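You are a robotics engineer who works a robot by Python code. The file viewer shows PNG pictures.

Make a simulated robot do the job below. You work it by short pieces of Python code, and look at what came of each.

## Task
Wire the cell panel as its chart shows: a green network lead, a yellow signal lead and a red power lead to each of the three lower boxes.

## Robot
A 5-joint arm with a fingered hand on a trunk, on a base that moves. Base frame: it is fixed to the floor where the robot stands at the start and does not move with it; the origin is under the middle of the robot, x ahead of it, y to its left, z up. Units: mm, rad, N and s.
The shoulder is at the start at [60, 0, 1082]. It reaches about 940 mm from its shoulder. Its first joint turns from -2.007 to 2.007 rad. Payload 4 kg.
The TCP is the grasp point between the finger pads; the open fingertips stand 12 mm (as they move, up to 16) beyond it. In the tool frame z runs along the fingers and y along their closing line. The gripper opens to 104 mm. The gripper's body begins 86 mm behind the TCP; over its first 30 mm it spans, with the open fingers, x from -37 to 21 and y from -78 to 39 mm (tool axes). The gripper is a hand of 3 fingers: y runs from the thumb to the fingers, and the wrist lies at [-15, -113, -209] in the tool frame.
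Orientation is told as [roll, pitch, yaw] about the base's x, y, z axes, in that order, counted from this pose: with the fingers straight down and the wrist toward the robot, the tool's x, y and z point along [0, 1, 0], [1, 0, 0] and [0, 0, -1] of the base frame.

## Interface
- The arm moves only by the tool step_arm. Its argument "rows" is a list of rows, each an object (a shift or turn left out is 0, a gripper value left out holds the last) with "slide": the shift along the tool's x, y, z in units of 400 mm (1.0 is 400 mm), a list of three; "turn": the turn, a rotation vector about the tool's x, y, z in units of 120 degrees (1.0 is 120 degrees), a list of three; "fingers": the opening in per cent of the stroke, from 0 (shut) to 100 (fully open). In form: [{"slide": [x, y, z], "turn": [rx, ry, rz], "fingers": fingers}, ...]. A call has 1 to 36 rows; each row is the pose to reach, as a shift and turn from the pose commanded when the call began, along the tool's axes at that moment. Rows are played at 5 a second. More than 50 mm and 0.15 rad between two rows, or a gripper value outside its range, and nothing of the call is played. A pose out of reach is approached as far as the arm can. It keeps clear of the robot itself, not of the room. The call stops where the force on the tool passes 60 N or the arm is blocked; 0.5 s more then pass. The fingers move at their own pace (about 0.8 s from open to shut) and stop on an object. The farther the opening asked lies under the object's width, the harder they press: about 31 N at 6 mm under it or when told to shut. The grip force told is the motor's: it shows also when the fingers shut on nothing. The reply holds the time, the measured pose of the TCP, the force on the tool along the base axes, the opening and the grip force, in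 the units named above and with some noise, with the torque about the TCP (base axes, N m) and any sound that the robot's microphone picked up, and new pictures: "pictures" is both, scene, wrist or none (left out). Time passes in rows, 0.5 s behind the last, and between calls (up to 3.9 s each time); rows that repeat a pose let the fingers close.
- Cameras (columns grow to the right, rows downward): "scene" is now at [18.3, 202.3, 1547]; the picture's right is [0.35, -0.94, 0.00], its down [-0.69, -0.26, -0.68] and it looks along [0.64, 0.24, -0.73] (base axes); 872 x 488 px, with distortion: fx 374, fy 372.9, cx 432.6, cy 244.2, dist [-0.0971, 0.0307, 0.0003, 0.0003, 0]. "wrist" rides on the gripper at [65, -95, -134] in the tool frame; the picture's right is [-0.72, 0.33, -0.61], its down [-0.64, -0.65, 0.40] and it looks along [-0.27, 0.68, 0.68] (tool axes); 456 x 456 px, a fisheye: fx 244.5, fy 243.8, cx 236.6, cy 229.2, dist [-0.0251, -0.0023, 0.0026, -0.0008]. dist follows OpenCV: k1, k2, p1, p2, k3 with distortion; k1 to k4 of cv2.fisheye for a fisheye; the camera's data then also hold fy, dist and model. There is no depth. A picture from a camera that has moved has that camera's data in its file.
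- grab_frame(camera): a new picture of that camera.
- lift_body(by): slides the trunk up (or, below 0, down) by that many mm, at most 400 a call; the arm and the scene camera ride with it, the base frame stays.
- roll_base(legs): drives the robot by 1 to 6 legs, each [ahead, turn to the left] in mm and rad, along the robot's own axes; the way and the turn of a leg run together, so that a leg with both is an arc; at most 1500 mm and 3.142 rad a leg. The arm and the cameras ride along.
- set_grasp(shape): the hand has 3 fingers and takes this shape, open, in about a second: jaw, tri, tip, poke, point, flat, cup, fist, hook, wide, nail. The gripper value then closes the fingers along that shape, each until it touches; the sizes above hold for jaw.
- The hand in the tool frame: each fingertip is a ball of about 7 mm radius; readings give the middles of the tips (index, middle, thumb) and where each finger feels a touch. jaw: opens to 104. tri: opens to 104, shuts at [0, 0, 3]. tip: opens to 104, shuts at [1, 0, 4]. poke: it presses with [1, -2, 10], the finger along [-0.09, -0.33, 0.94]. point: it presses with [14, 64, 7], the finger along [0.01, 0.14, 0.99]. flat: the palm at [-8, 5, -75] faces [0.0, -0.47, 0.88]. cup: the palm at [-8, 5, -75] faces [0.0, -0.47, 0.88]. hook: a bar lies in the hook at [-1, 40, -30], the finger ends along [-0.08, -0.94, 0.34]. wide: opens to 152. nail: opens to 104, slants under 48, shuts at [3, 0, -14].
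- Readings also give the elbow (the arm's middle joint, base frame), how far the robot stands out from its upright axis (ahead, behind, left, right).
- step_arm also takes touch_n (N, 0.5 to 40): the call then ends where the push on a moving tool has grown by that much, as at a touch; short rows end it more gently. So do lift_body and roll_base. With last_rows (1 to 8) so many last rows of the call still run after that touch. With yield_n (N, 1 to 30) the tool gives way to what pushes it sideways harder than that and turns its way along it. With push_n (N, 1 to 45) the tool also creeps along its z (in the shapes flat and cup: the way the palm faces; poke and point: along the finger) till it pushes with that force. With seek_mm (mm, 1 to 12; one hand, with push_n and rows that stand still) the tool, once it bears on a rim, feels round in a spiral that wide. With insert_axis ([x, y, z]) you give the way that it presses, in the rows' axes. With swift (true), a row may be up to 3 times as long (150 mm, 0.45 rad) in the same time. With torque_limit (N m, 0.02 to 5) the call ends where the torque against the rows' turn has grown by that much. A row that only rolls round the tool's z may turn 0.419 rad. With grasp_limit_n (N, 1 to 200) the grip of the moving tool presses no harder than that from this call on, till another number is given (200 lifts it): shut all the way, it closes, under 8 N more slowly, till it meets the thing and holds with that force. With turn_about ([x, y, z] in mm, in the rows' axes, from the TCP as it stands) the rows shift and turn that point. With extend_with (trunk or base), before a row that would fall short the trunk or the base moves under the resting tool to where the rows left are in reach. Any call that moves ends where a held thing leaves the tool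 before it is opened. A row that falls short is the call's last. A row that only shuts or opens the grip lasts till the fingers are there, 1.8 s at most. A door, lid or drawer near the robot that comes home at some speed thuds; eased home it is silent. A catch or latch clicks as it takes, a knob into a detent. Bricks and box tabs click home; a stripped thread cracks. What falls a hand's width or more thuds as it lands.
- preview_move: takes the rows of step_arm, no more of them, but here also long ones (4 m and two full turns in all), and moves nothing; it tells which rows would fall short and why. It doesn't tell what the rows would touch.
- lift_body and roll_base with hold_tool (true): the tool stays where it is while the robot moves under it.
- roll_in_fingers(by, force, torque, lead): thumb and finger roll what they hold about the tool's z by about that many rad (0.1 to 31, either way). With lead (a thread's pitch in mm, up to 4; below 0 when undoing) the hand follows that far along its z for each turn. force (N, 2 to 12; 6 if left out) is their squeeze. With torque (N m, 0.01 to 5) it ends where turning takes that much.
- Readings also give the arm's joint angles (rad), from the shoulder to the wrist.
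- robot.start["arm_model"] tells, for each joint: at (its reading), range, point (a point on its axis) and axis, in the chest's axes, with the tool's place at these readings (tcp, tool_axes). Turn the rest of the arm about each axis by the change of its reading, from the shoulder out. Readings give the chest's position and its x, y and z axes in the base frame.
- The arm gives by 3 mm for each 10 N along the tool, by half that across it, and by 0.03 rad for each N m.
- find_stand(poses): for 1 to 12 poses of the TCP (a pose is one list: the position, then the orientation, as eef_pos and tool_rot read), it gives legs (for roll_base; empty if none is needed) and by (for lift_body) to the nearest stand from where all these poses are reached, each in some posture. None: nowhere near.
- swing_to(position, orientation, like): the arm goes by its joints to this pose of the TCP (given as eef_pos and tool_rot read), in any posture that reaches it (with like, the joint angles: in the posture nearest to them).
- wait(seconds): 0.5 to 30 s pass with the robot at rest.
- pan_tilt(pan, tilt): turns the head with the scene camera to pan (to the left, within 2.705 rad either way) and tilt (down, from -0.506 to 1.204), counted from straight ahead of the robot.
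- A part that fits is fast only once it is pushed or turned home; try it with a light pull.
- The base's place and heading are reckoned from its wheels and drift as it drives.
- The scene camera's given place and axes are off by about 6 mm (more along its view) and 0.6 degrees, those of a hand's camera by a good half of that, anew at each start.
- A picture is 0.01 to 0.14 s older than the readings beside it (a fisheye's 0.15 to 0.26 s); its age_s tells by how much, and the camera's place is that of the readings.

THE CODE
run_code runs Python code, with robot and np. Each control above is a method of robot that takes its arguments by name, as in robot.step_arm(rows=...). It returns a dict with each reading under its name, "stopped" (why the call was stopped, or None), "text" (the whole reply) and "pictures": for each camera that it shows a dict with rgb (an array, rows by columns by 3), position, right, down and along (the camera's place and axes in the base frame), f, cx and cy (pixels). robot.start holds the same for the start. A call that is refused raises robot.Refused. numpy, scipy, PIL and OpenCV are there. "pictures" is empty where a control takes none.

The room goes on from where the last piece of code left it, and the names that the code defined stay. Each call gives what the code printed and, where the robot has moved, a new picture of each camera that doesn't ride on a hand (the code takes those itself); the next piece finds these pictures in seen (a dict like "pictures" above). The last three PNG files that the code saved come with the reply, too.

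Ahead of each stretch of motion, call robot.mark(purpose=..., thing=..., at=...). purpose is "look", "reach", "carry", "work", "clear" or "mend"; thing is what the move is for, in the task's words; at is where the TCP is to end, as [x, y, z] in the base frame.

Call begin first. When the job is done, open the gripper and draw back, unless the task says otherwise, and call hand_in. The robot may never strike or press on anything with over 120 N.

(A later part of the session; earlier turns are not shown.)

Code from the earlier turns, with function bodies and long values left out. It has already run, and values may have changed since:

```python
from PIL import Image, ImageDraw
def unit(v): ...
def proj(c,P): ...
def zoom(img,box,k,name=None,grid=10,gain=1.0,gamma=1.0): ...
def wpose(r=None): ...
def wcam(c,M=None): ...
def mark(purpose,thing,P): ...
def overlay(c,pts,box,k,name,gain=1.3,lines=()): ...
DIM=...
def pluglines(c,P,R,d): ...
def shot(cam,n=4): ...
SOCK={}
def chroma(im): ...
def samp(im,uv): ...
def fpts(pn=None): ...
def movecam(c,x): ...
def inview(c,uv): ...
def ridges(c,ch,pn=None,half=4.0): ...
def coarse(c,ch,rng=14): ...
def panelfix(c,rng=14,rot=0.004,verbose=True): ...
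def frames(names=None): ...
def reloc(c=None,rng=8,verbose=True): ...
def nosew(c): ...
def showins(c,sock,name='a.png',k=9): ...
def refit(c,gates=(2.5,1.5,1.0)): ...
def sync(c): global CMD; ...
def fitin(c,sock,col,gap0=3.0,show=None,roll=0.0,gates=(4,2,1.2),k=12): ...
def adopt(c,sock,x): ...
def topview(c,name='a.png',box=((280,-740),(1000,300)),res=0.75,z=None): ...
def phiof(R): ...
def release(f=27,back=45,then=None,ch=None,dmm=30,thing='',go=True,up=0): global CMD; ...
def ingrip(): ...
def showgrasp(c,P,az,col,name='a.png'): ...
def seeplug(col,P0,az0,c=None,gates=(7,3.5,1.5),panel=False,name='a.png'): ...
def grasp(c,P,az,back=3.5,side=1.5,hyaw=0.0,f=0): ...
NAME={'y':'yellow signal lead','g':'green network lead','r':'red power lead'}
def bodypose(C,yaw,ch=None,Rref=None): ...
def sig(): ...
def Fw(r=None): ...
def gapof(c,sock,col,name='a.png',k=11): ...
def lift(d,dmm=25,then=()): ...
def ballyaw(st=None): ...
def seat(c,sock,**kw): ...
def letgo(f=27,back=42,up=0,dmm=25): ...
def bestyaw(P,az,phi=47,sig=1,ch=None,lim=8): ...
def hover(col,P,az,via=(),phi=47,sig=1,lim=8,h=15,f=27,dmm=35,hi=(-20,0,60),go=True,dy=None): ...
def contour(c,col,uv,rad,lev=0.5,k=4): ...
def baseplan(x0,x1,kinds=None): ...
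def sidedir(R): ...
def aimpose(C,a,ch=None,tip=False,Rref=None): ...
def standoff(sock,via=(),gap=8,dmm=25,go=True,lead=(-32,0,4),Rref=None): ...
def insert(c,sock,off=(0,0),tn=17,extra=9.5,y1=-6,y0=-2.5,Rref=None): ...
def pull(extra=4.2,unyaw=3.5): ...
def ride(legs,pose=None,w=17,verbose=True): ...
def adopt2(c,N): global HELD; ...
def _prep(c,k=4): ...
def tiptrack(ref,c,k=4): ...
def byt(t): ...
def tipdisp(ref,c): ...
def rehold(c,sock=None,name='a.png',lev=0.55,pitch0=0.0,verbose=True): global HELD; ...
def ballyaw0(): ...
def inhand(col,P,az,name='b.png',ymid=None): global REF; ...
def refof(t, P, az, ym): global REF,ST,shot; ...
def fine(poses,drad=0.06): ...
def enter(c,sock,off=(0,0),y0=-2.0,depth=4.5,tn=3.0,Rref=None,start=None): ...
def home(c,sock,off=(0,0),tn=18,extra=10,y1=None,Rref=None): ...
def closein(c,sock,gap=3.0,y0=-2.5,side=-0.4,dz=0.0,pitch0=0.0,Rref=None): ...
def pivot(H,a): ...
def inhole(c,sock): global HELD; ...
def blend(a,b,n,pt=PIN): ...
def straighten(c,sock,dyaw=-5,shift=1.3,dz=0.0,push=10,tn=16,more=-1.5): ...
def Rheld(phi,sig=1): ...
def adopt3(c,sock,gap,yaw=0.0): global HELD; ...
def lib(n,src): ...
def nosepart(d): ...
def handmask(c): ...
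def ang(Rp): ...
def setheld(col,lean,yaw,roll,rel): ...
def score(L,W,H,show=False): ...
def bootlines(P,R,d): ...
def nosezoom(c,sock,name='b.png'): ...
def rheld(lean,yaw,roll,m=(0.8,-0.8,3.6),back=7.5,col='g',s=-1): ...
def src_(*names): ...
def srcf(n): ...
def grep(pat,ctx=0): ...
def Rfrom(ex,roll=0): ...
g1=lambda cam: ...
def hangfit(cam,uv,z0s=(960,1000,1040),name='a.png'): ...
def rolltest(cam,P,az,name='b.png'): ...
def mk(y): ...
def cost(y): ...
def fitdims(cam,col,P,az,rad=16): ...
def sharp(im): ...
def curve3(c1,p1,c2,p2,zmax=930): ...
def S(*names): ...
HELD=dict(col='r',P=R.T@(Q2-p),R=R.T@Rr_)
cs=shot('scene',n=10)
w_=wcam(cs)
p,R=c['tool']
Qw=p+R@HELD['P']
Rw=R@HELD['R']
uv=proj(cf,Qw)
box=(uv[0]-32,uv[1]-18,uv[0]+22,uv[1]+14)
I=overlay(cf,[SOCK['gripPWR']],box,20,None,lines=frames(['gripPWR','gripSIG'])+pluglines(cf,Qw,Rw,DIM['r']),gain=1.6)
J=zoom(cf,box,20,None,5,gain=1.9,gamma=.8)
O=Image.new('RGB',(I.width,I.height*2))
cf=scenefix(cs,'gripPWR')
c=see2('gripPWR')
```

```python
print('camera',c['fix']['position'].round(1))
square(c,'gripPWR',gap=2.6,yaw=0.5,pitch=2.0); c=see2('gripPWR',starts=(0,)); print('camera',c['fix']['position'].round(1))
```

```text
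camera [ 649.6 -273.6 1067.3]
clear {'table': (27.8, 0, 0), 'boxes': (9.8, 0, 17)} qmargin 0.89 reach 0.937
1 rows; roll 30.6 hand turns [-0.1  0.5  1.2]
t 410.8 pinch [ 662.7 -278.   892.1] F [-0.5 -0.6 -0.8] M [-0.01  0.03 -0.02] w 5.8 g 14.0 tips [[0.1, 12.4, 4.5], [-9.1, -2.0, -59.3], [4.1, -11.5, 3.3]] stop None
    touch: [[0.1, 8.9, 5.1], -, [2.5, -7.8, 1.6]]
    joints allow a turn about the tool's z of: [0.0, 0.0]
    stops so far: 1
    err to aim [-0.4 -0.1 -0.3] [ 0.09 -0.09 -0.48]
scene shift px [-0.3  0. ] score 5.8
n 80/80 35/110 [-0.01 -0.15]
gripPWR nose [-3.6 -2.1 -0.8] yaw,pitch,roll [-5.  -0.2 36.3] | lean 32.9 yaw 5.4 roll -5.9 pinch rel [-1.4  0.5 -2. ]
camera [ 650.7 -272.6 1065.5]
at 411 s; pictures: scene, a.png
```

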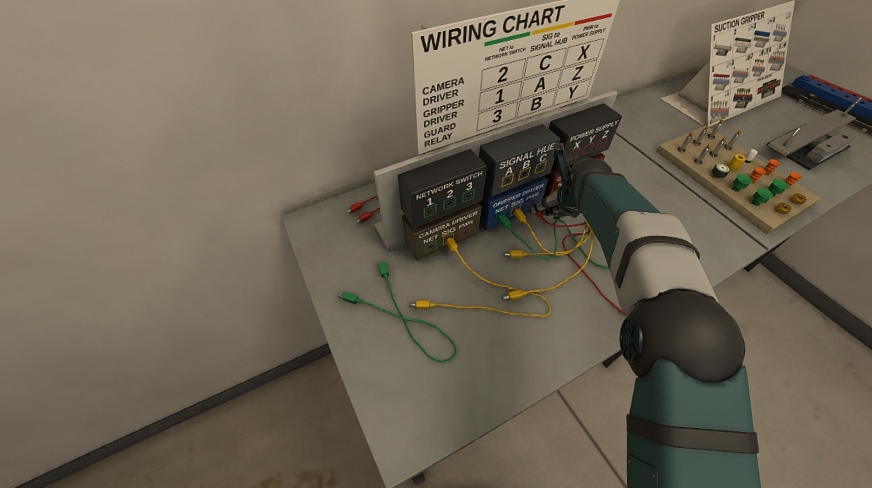

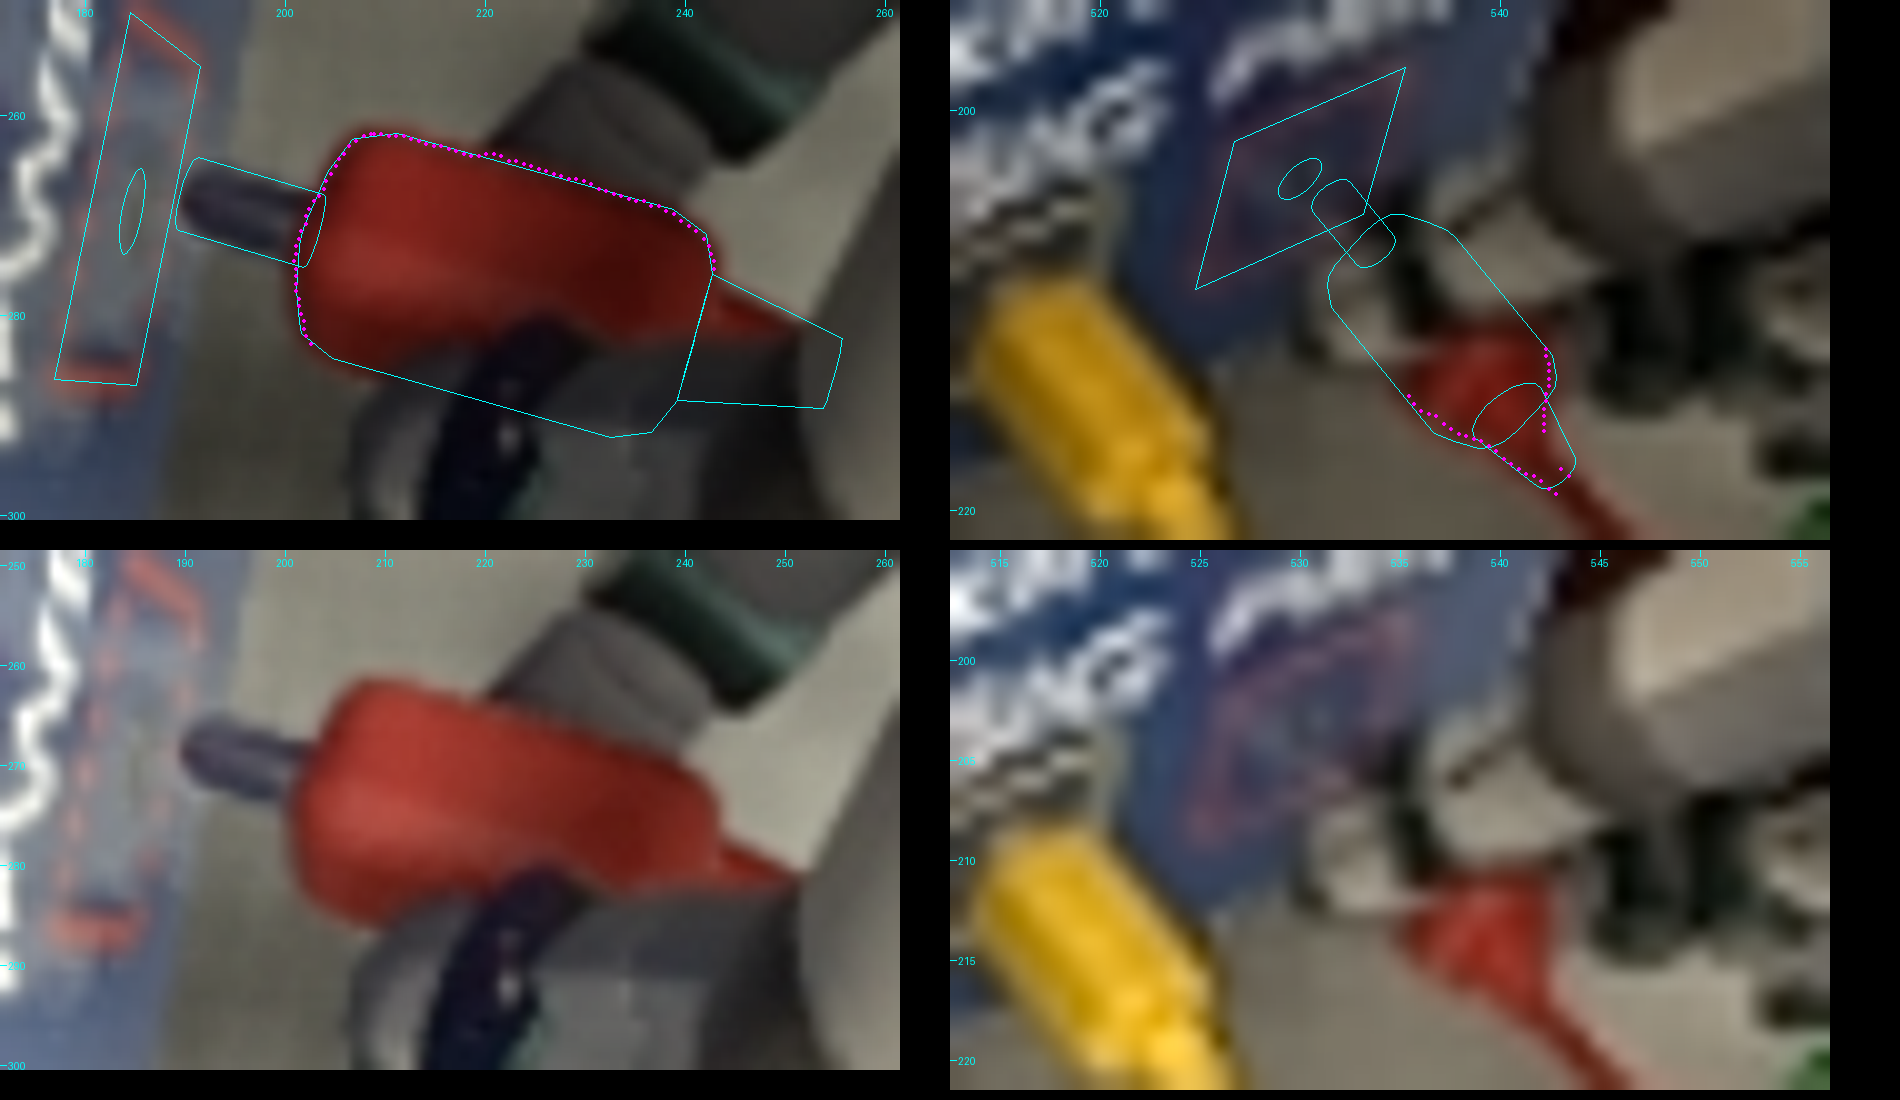

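```python
square(c,'gripPWR',gap=2.2,yaw=-2.5,pitch=0.5); c=see2('gripPWR',starts=(0,)); print('camera',c['fix']['position'].round(1))
```

```text
clear {'table': (28.1, 0, 0), 'boxes': (10.7, 0, 17)} qmargin 0.91 reach 0.933
1 rows; roll 34.4 hand turns [-1.9 -0.5  2.5]
t 411.7 pinch [ 663.5 -277.5  893.5] F [-0.8 -0.4  0.6] M [ 0.02 -0.01  0.  ] w 5.7 g 13.9 tips [[1.6, 13.1, 6.1], [-9.1, -2.0, -59.3], [0.6, -12.3, 3.8]] stop None
    touch: [[2.1, 8.9, 4.7], -, [1.2, -7.3, 2.7]]
    joints allow a turn about the tool's z of: [0.0, 0.0]
    stops so far: 1
    err to aim [-0.5 -0.6  1.2] [-0.03 -0.16 -0.06]
scene shift px [0.2 0.5] score 5.9
n 90/99 40/121 [ 0.1  -0.09]
gripPWR nose [-1.6 -0.3 -0. ] yaw,pitch,roll [-2.2  0.8 33.4] | lean 32.3 yaw 5.5 roll -5.0 pinch rel [-2.   0.6 -2. ]
camera [ 650.5 -266.7 1065.5]
at 412 s; pictures: scene, a.png
```

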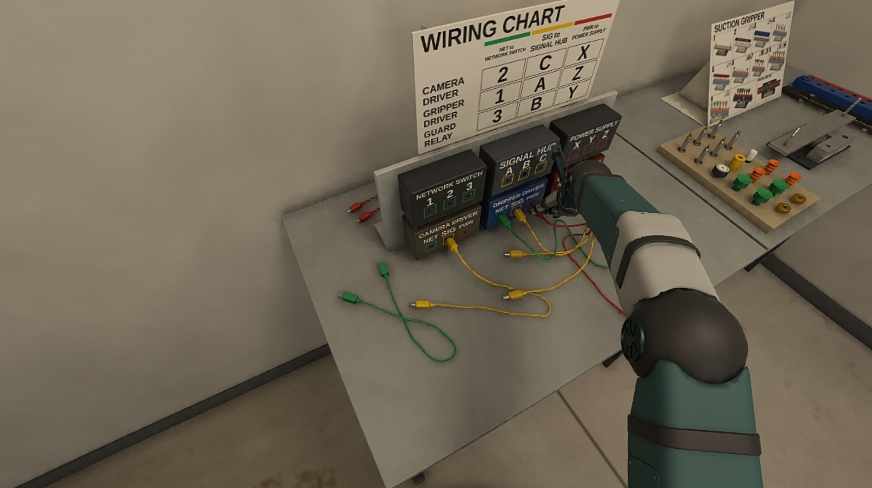

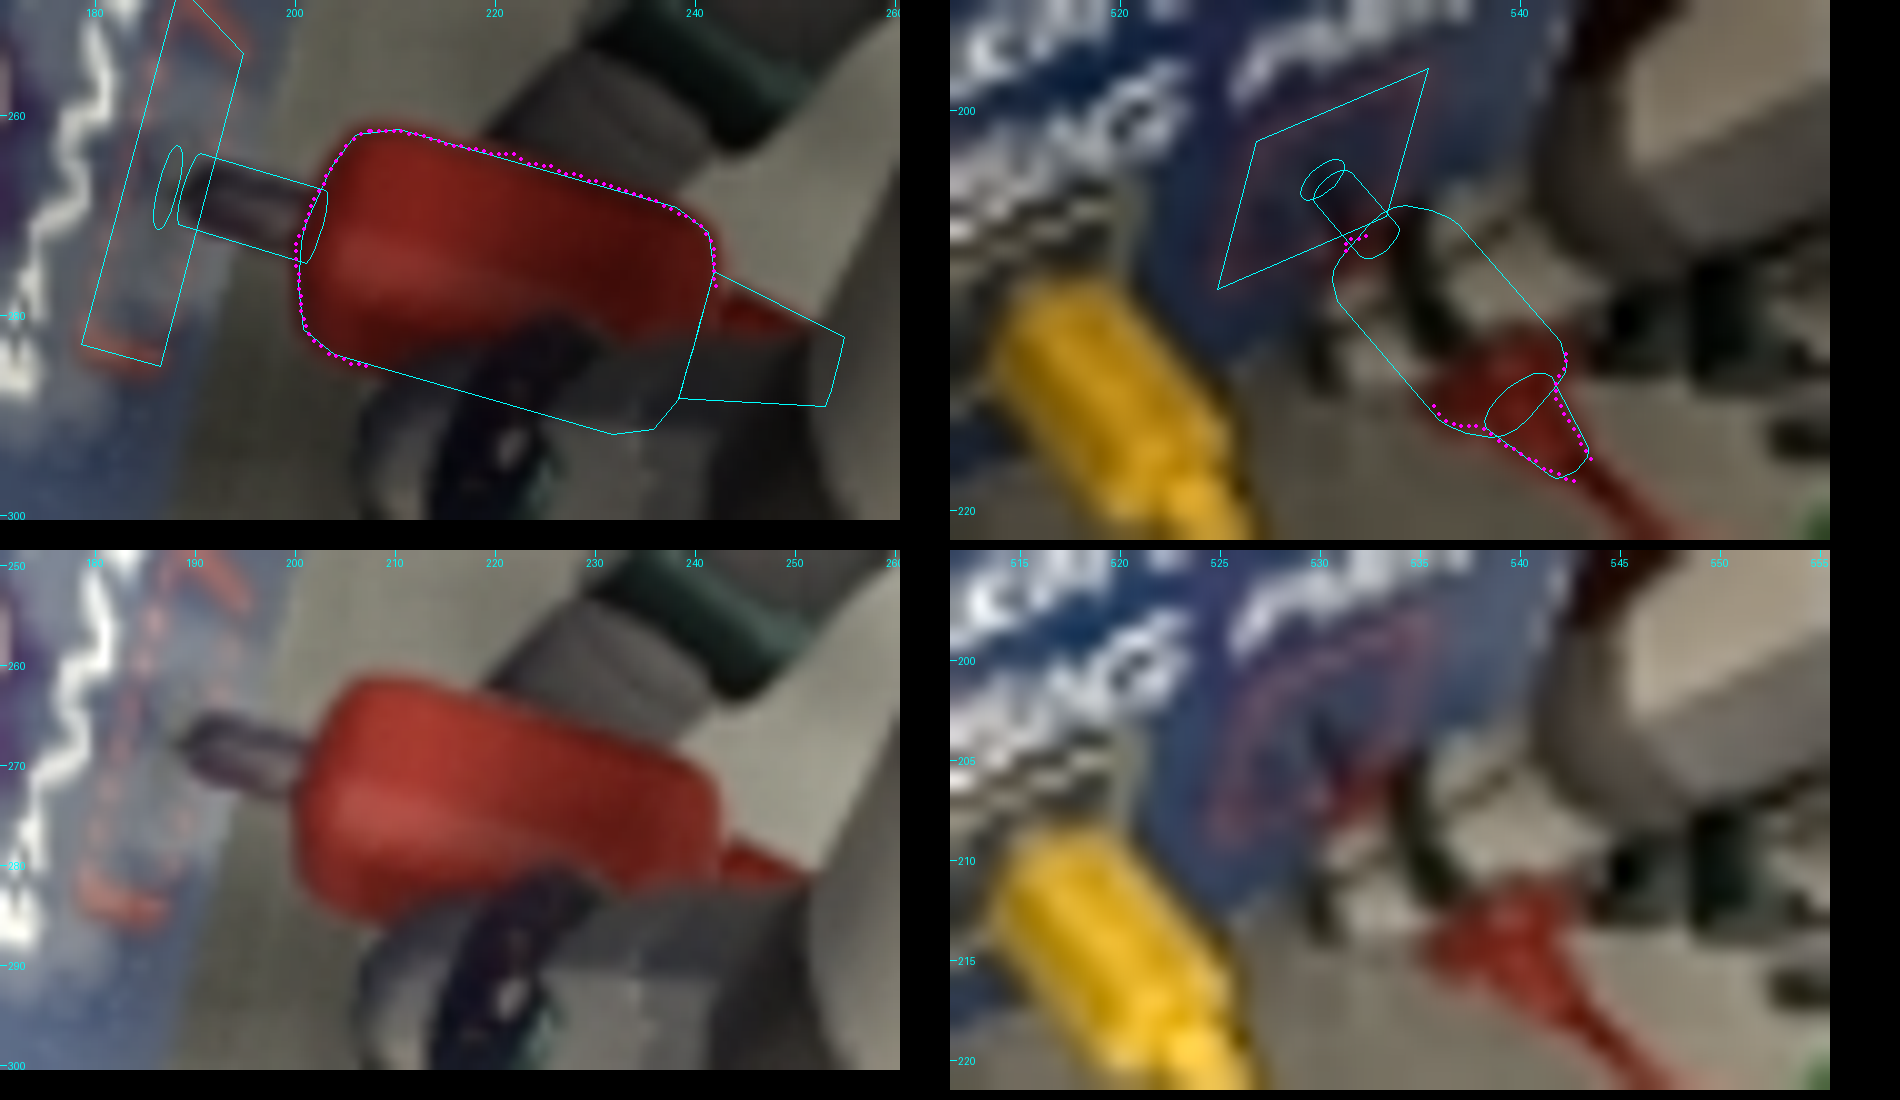

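```python
mark('work',NAME['r'],wpose()[0]+[11,0,0])
nudge(c,[(x,.2,0,0) for x in (.8,1.6,2.3,3.0,3.8,4.7,5.6,6.5)],tn=2.5,hold=0); c=see2('gripPWR',starts=(0,))
```

```text
hand turns [ 0.2 -0.2  0.1]
t 414.5 pinch [ 666.  -275.9  894.3] F [-1.1 -2.2 -0.4] M [-0.05 -0.02 -0.04] w 4.8 g 18.2 tips [[1.6, 11.6, 4.9], [-9.1, -2.0, -59.3], [-0.8, -11.4, 2.5]] stop stopped in row 8: the force on the tool changed by as much as was asked; the commanded pose now lies on the row's line, as far along as the tool got
    touch: [[0.4, 8.0, 5.7], -, [0.2, -8.2, 3.1]]
    joints allow a turn about the tool's z of: [0.349, 0.0]
    stops so far: 1
    stopped in row 8: the force on the tool changed by as much as was asked; the commanded pose now lies on the row's line, as far along as the tool got
    err to aim [-4.5  1.1  2.1] [-0.27 -0.5  -0.27]
scene shift px [-0.5 -0.2] score 5.8
n 94/94 37/113 [ 0.14 -0.05]
gripPWR nose [ 1.2 -0.2  0.2] yaw,pitch,roll [-3.2  1.7 31.9] | lean 31.3 yaw 5.0 roll -3.6 pinch rel [-1.4  0.8 -1.2]
at 414 s; pictures: scene, a.png
```

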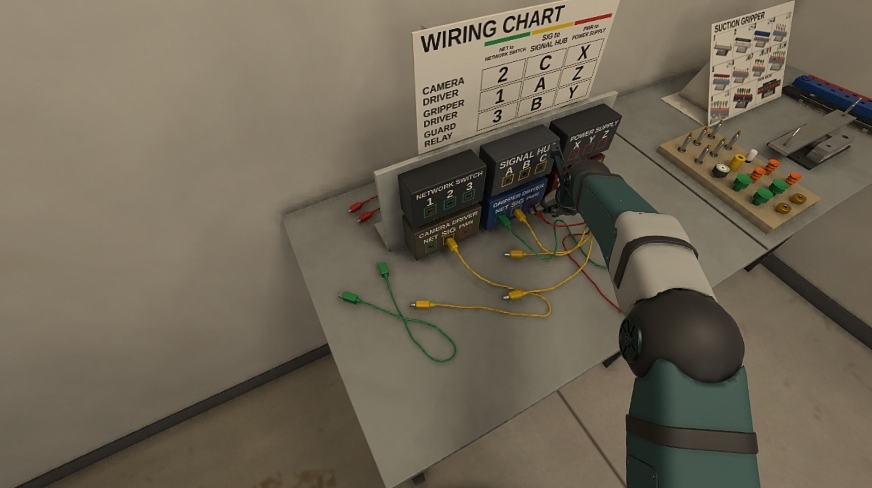

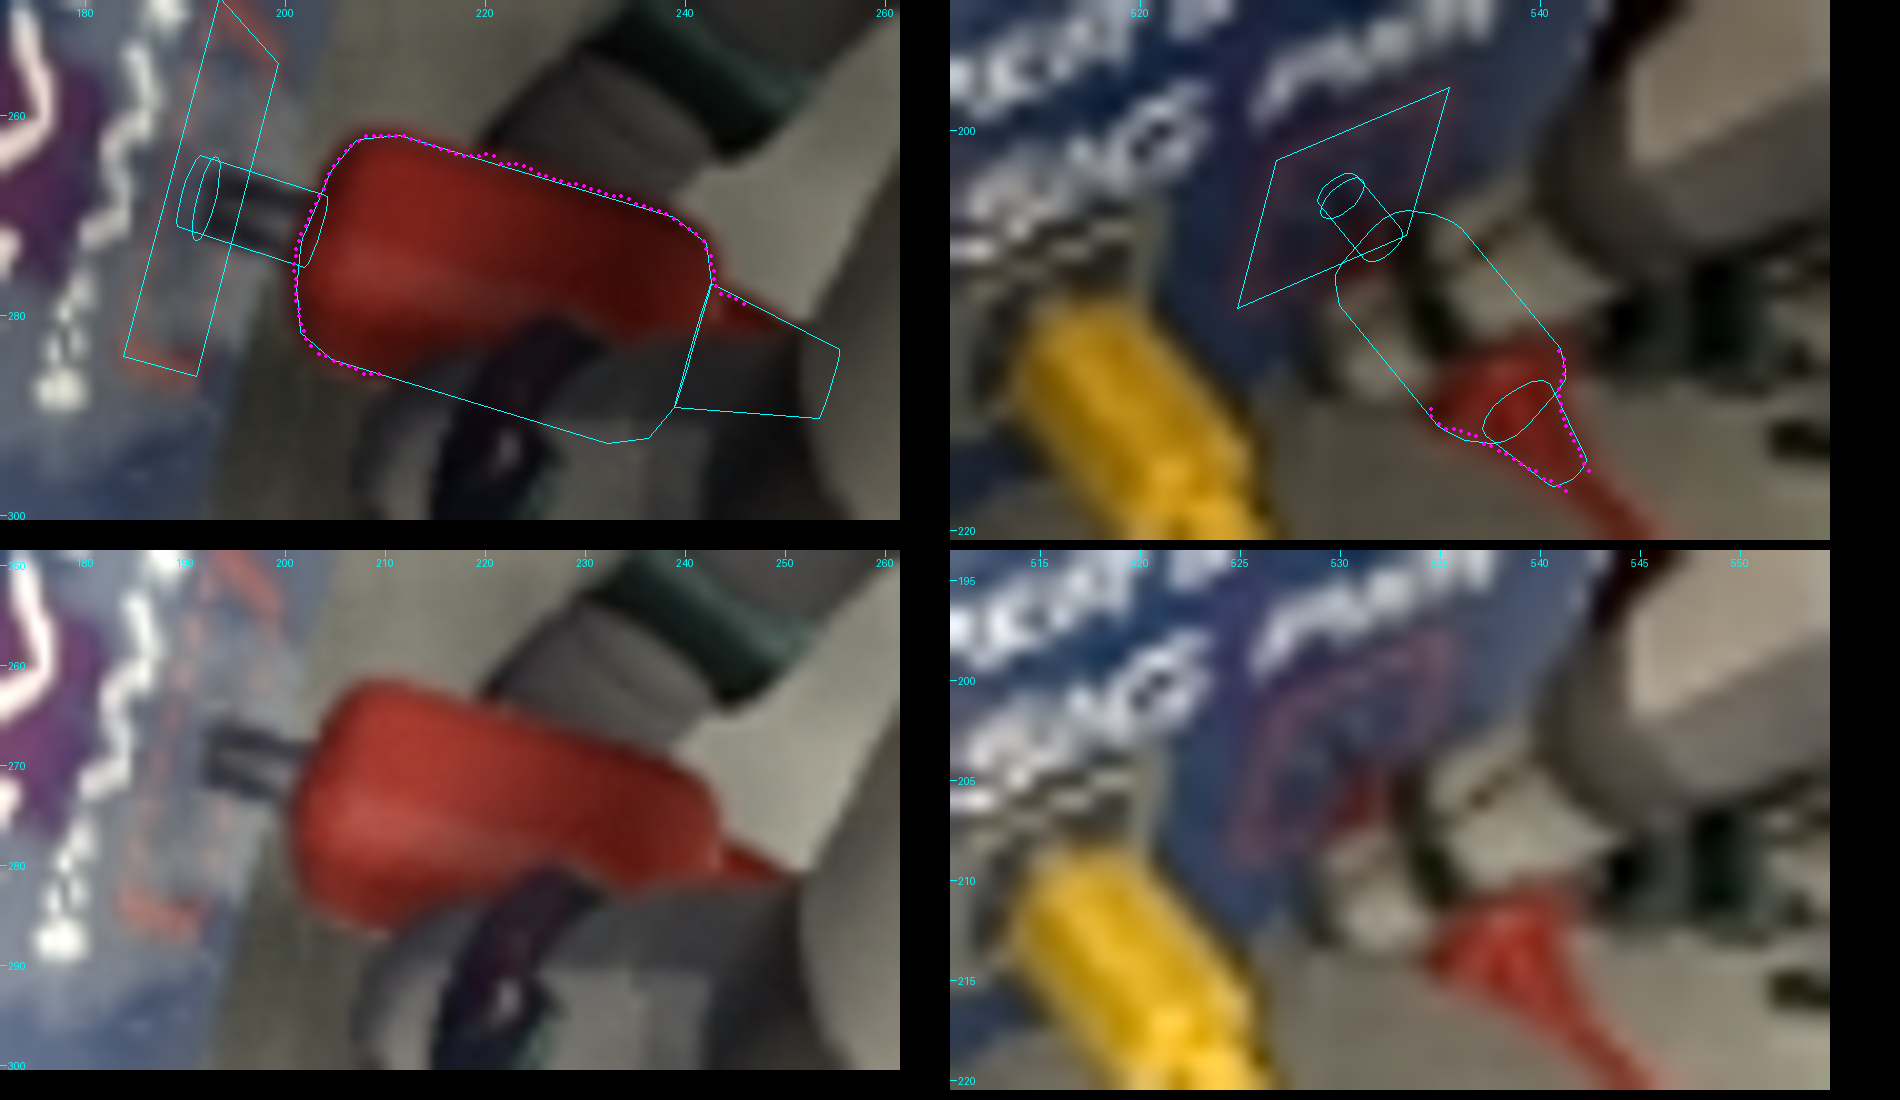

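```python
ok=nudge(c,[(0,-.9,.2,0),(.7,-1.3,.3,0),(1.6,-1.3,.3,0),(2.7,-1.3,.3,0),(3.9,-1.3,.3,0),(5.2,-1.3,.3,0),(6.5,-1.3,.3,0)],tn=5,hold=1); c=see2('gripPWR',starts=(0,))
```

```text
hand turns [ 0.2 -0.1  0.1]
t 416.1 pinch [ 670.  -277.7  894.3] F [-0.1 -1.6  0.3] M [-0.01 -0.04 -0.02] w 4.8 g 26.5 tips [[1.6, 11.6, 4.9], [-9.1, -2.0, -59.3], [-2.0, -12.2, 2.9]] stop stopped in row 6: the force on the tool changed by as much as was asked; the commanded pose now lies on the row's line, as far along as the tool got
    touch: [[0.4, 9.1, 4.5], -, [-1.5, -6.7, 2.9]]
    joints allow a turn about the tool's z of: [0.349, 0.0]
    stops so far: 1
    stopped in row 6: the force on the tool changed by as much as was asked; the commanded pose now lies on the row's line, as far along as the tool got
    err to aim [-4.   0.6  1.2] [-0.2  -0.33 -0.16]
scene shift px [0.4 0. ] score 5.7
n 93/102 43/113 [ 0.28 -0.09]
gripPWR nose [ 2.6 -0.3 -0.5] yaw,pitch,roll [ 1.3  2.6 27.9] | lean 32.6 yaw 9.4 roll 0.4 pinch rel [-0.6  1.3  0.5]
at 416 s; pictures: scene, a.png
```

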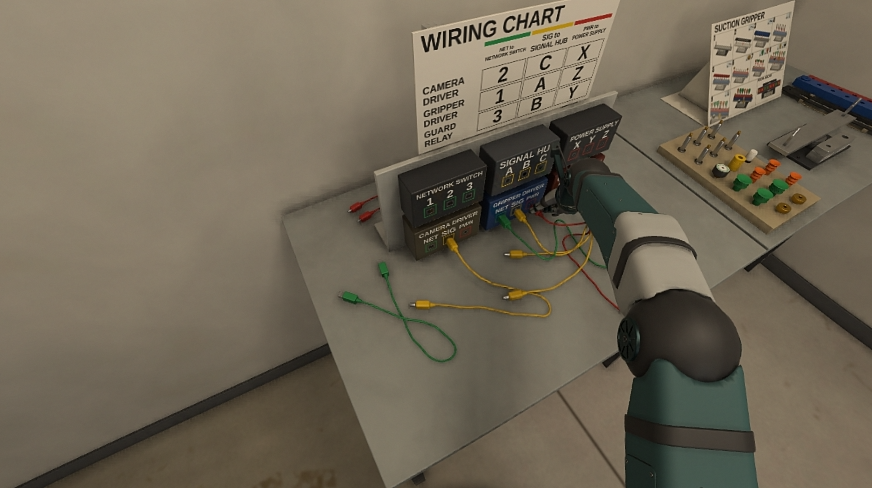

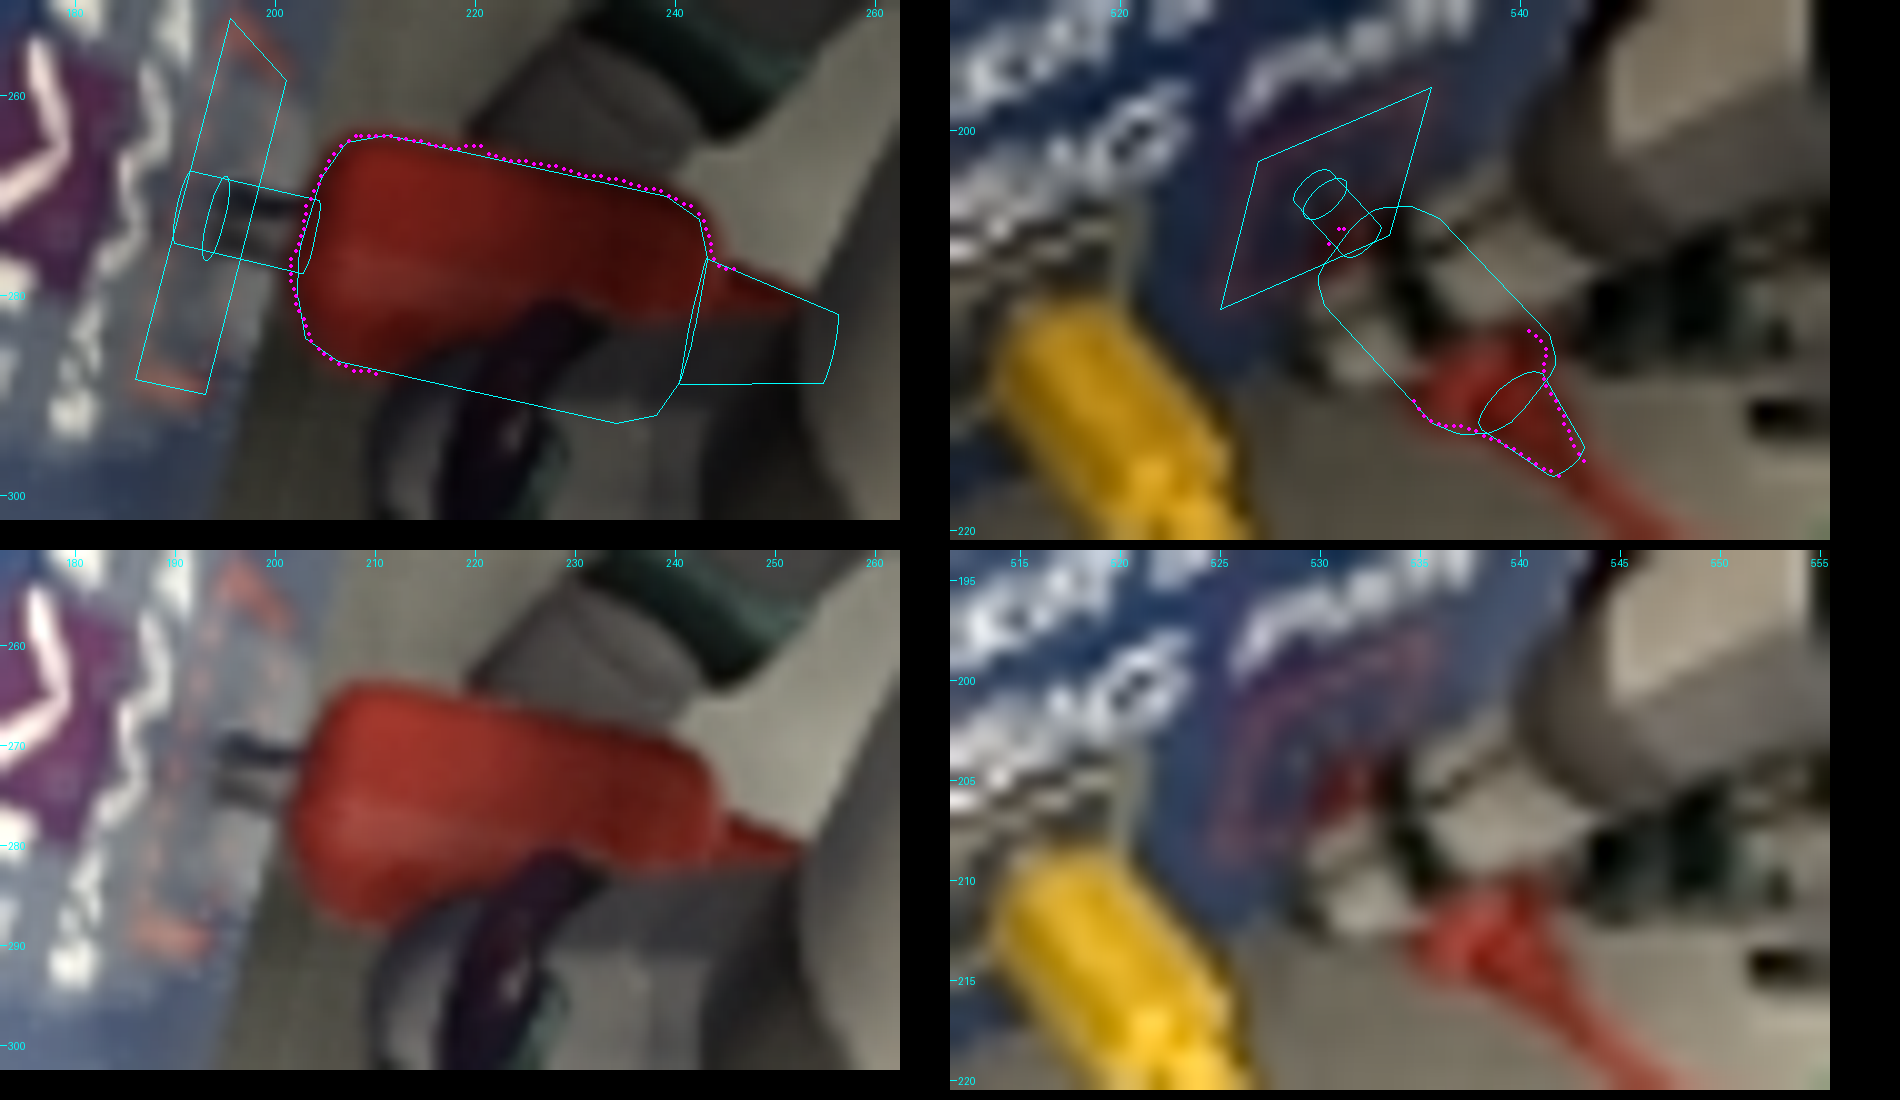

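```python
ok=nudge(c,[(x,.0,.6,0) for x in (1,2.2,3.5,4.8,6.1,7.4,8.7,10,11.3,12.6)],tn=12,hold=1); print(ok); c=see2('gripPWR',starts=(0,)); print('camera',c['fix']['position'].round(1))
```

```text
hand turns [ 0.3 -0.2  0.2]
t 418.8 pinch [ 673.2 -280.4  893.8] F [-4.9 -2.2  0.9] M [-0.03 -0.01 -0.04] w 4.5 g 30.5 tips [[0.0, 12.1, 4.2], [-9.1, -2.0, -59.3], [-3.6, -10.0, 3.9]] stop stopped in row 10: the force on the tool changed by as much as was asked; the commanded pose now lies on the row's line, as far along as the tool got
    touch: [[-0.3, 8.7, 4.5], -, [-1.7, -7.5, 2.8]]
    joints allow a turn about the tool's z of: [0.349, 0.0]
    stops so far: 1
    stopped in row 10: the force on the tool changed by as much as was asked; the commanded pose now lies on the row's line, as far along as the tool got
    err to aim [-8.9 -1.  -0.1] [ 0.04 -0.03 -0.46]
False
scene shift px [-0.2  0.2] score 5.5
n 90/95 43/96 [0.09 0.01]
gripPWR nose [ 4.7 -0.1 -0.5] yaw,pitch,roll [ 0.8  0.2 30.2] | lean 34.4 yaw 8.0 roll -1.3 pinch rel [ 0.8  0.9 -0.5]
camera [ 659.8 -269.3 1066.7]
at 419 s; pictures: scene, a.png
```

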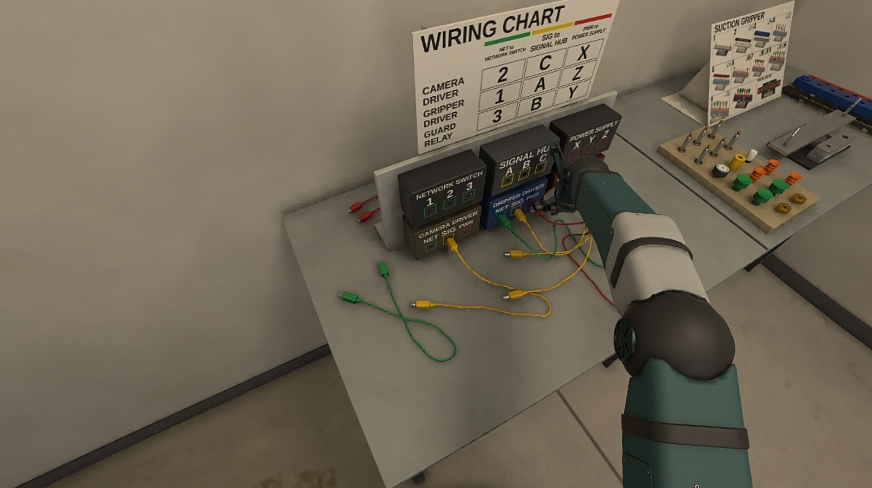

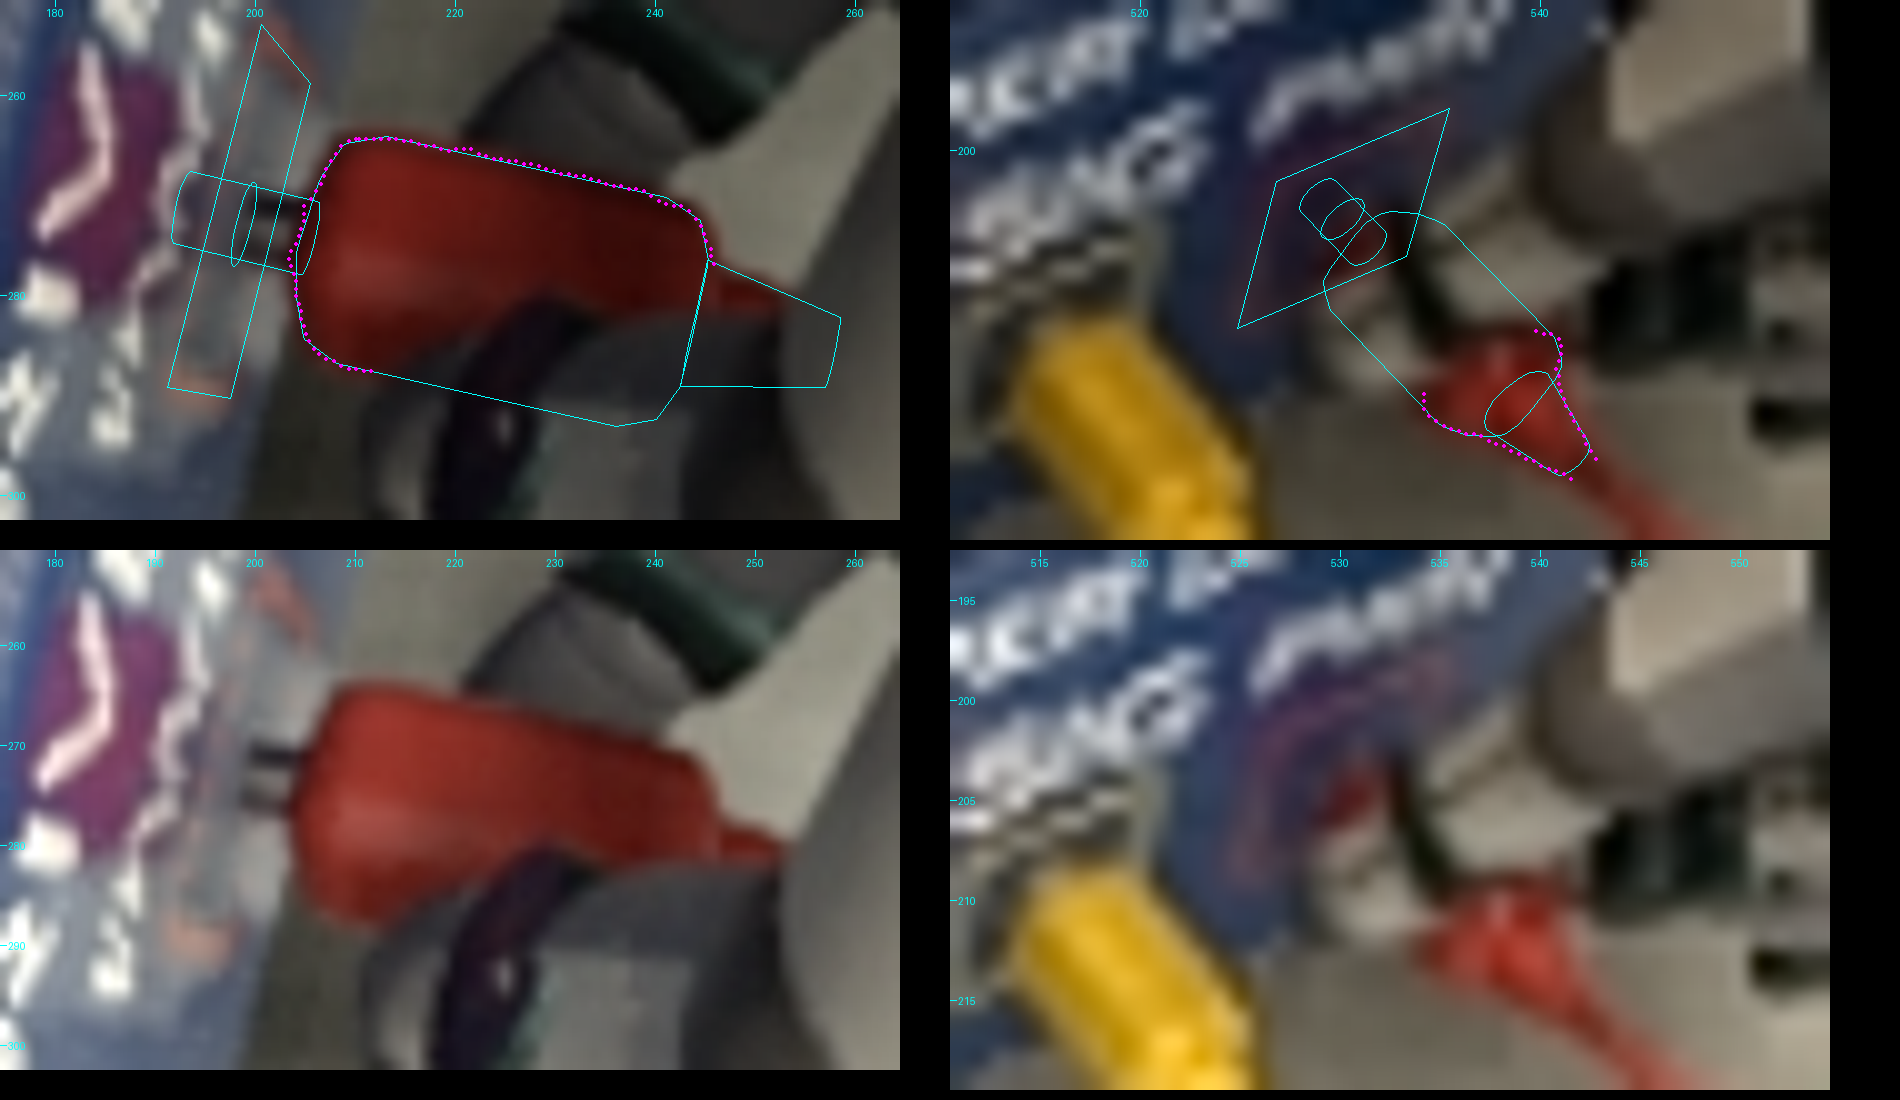

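```python
ok=nudge(c,[(x,.0,.3*min(x/5,1),0) for x in (1.5,3.2,4.9,6.6,8.3,10,11.5,13)],tn=14,hold=1); print(ok)
if ok: tug(unroll=0)
c=see2('gripPWR',starts=(0,)); print('camera',c['fix']['position'].round(1))
```

```text
hand turns [ 0.3 -0.2  0.2]
t 420.8 pinch [ 677.2 -278.3  896.3] F [-6.4 -0.5  0.8] M [ 0.    0.08 -0.09] w 4.4 g 30.9 tips [[-0.3, 13.1, 5.0], [-9.1, -2.0, -59.3], [-4.1, -11.3, 2.8]] stop stopped in row 8: the force on the tool changed by as much as was asked; the commanded pose now lies on the row's line, as far along as the tool got
    touch: [[0.4, 9.4, 5.2], -, [-2.4, -6.8, 2.8]]
    joints allow a turn about the tool's z of: [0.175, 0.0]
    heard: snap
    stops so far: 1
    stopped in row 8: the force on the tool changed by as much as was asked; the commanded pose now lies on the row's line, as far along as the tool got
    err to aim [-8.7  0.6  2.7] [ 0.02 -0.   -0.34]
True
t 422.0 pinch [ 675.2 -279.5  893. ] F [ 8.7 -0.8  1.8] M [ 0.   -0.03 -0.02] w 4.3 g 31.3 tips [[0.7, 12.4, 5.1], [-9.1, -2.0, -59.3], [-2.9, -10.6, 2.4]] stop None
    touch: [[1.2, 8.5, 5.1], -, [-1.5, -6.7, 3.4]]
    joints allow a turn about the tool's z of: [0.349, 0.0]
    stops so far: 1
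    err to aim [ 5.7 -1.  -3.6] [-0.17 -0.15  0.25]
pull [ 8.7 -0.8  1.8]
scene shift px [0.1 0.1] score 5.4
n 92/102 38/105 [0.1  0.07]
gripPWR nose [ 8.4 -0.1 -0.5] yaw,pitch,roll [ 0.9  1.  34.7] | lean 33.7 yaw 8.5 roll -5.8 pinch rel [-0.1  0.7 -1. ]
camera [ 662.8 -269.5 1065.9]
at 422 s; pictures: scene, a.png
```

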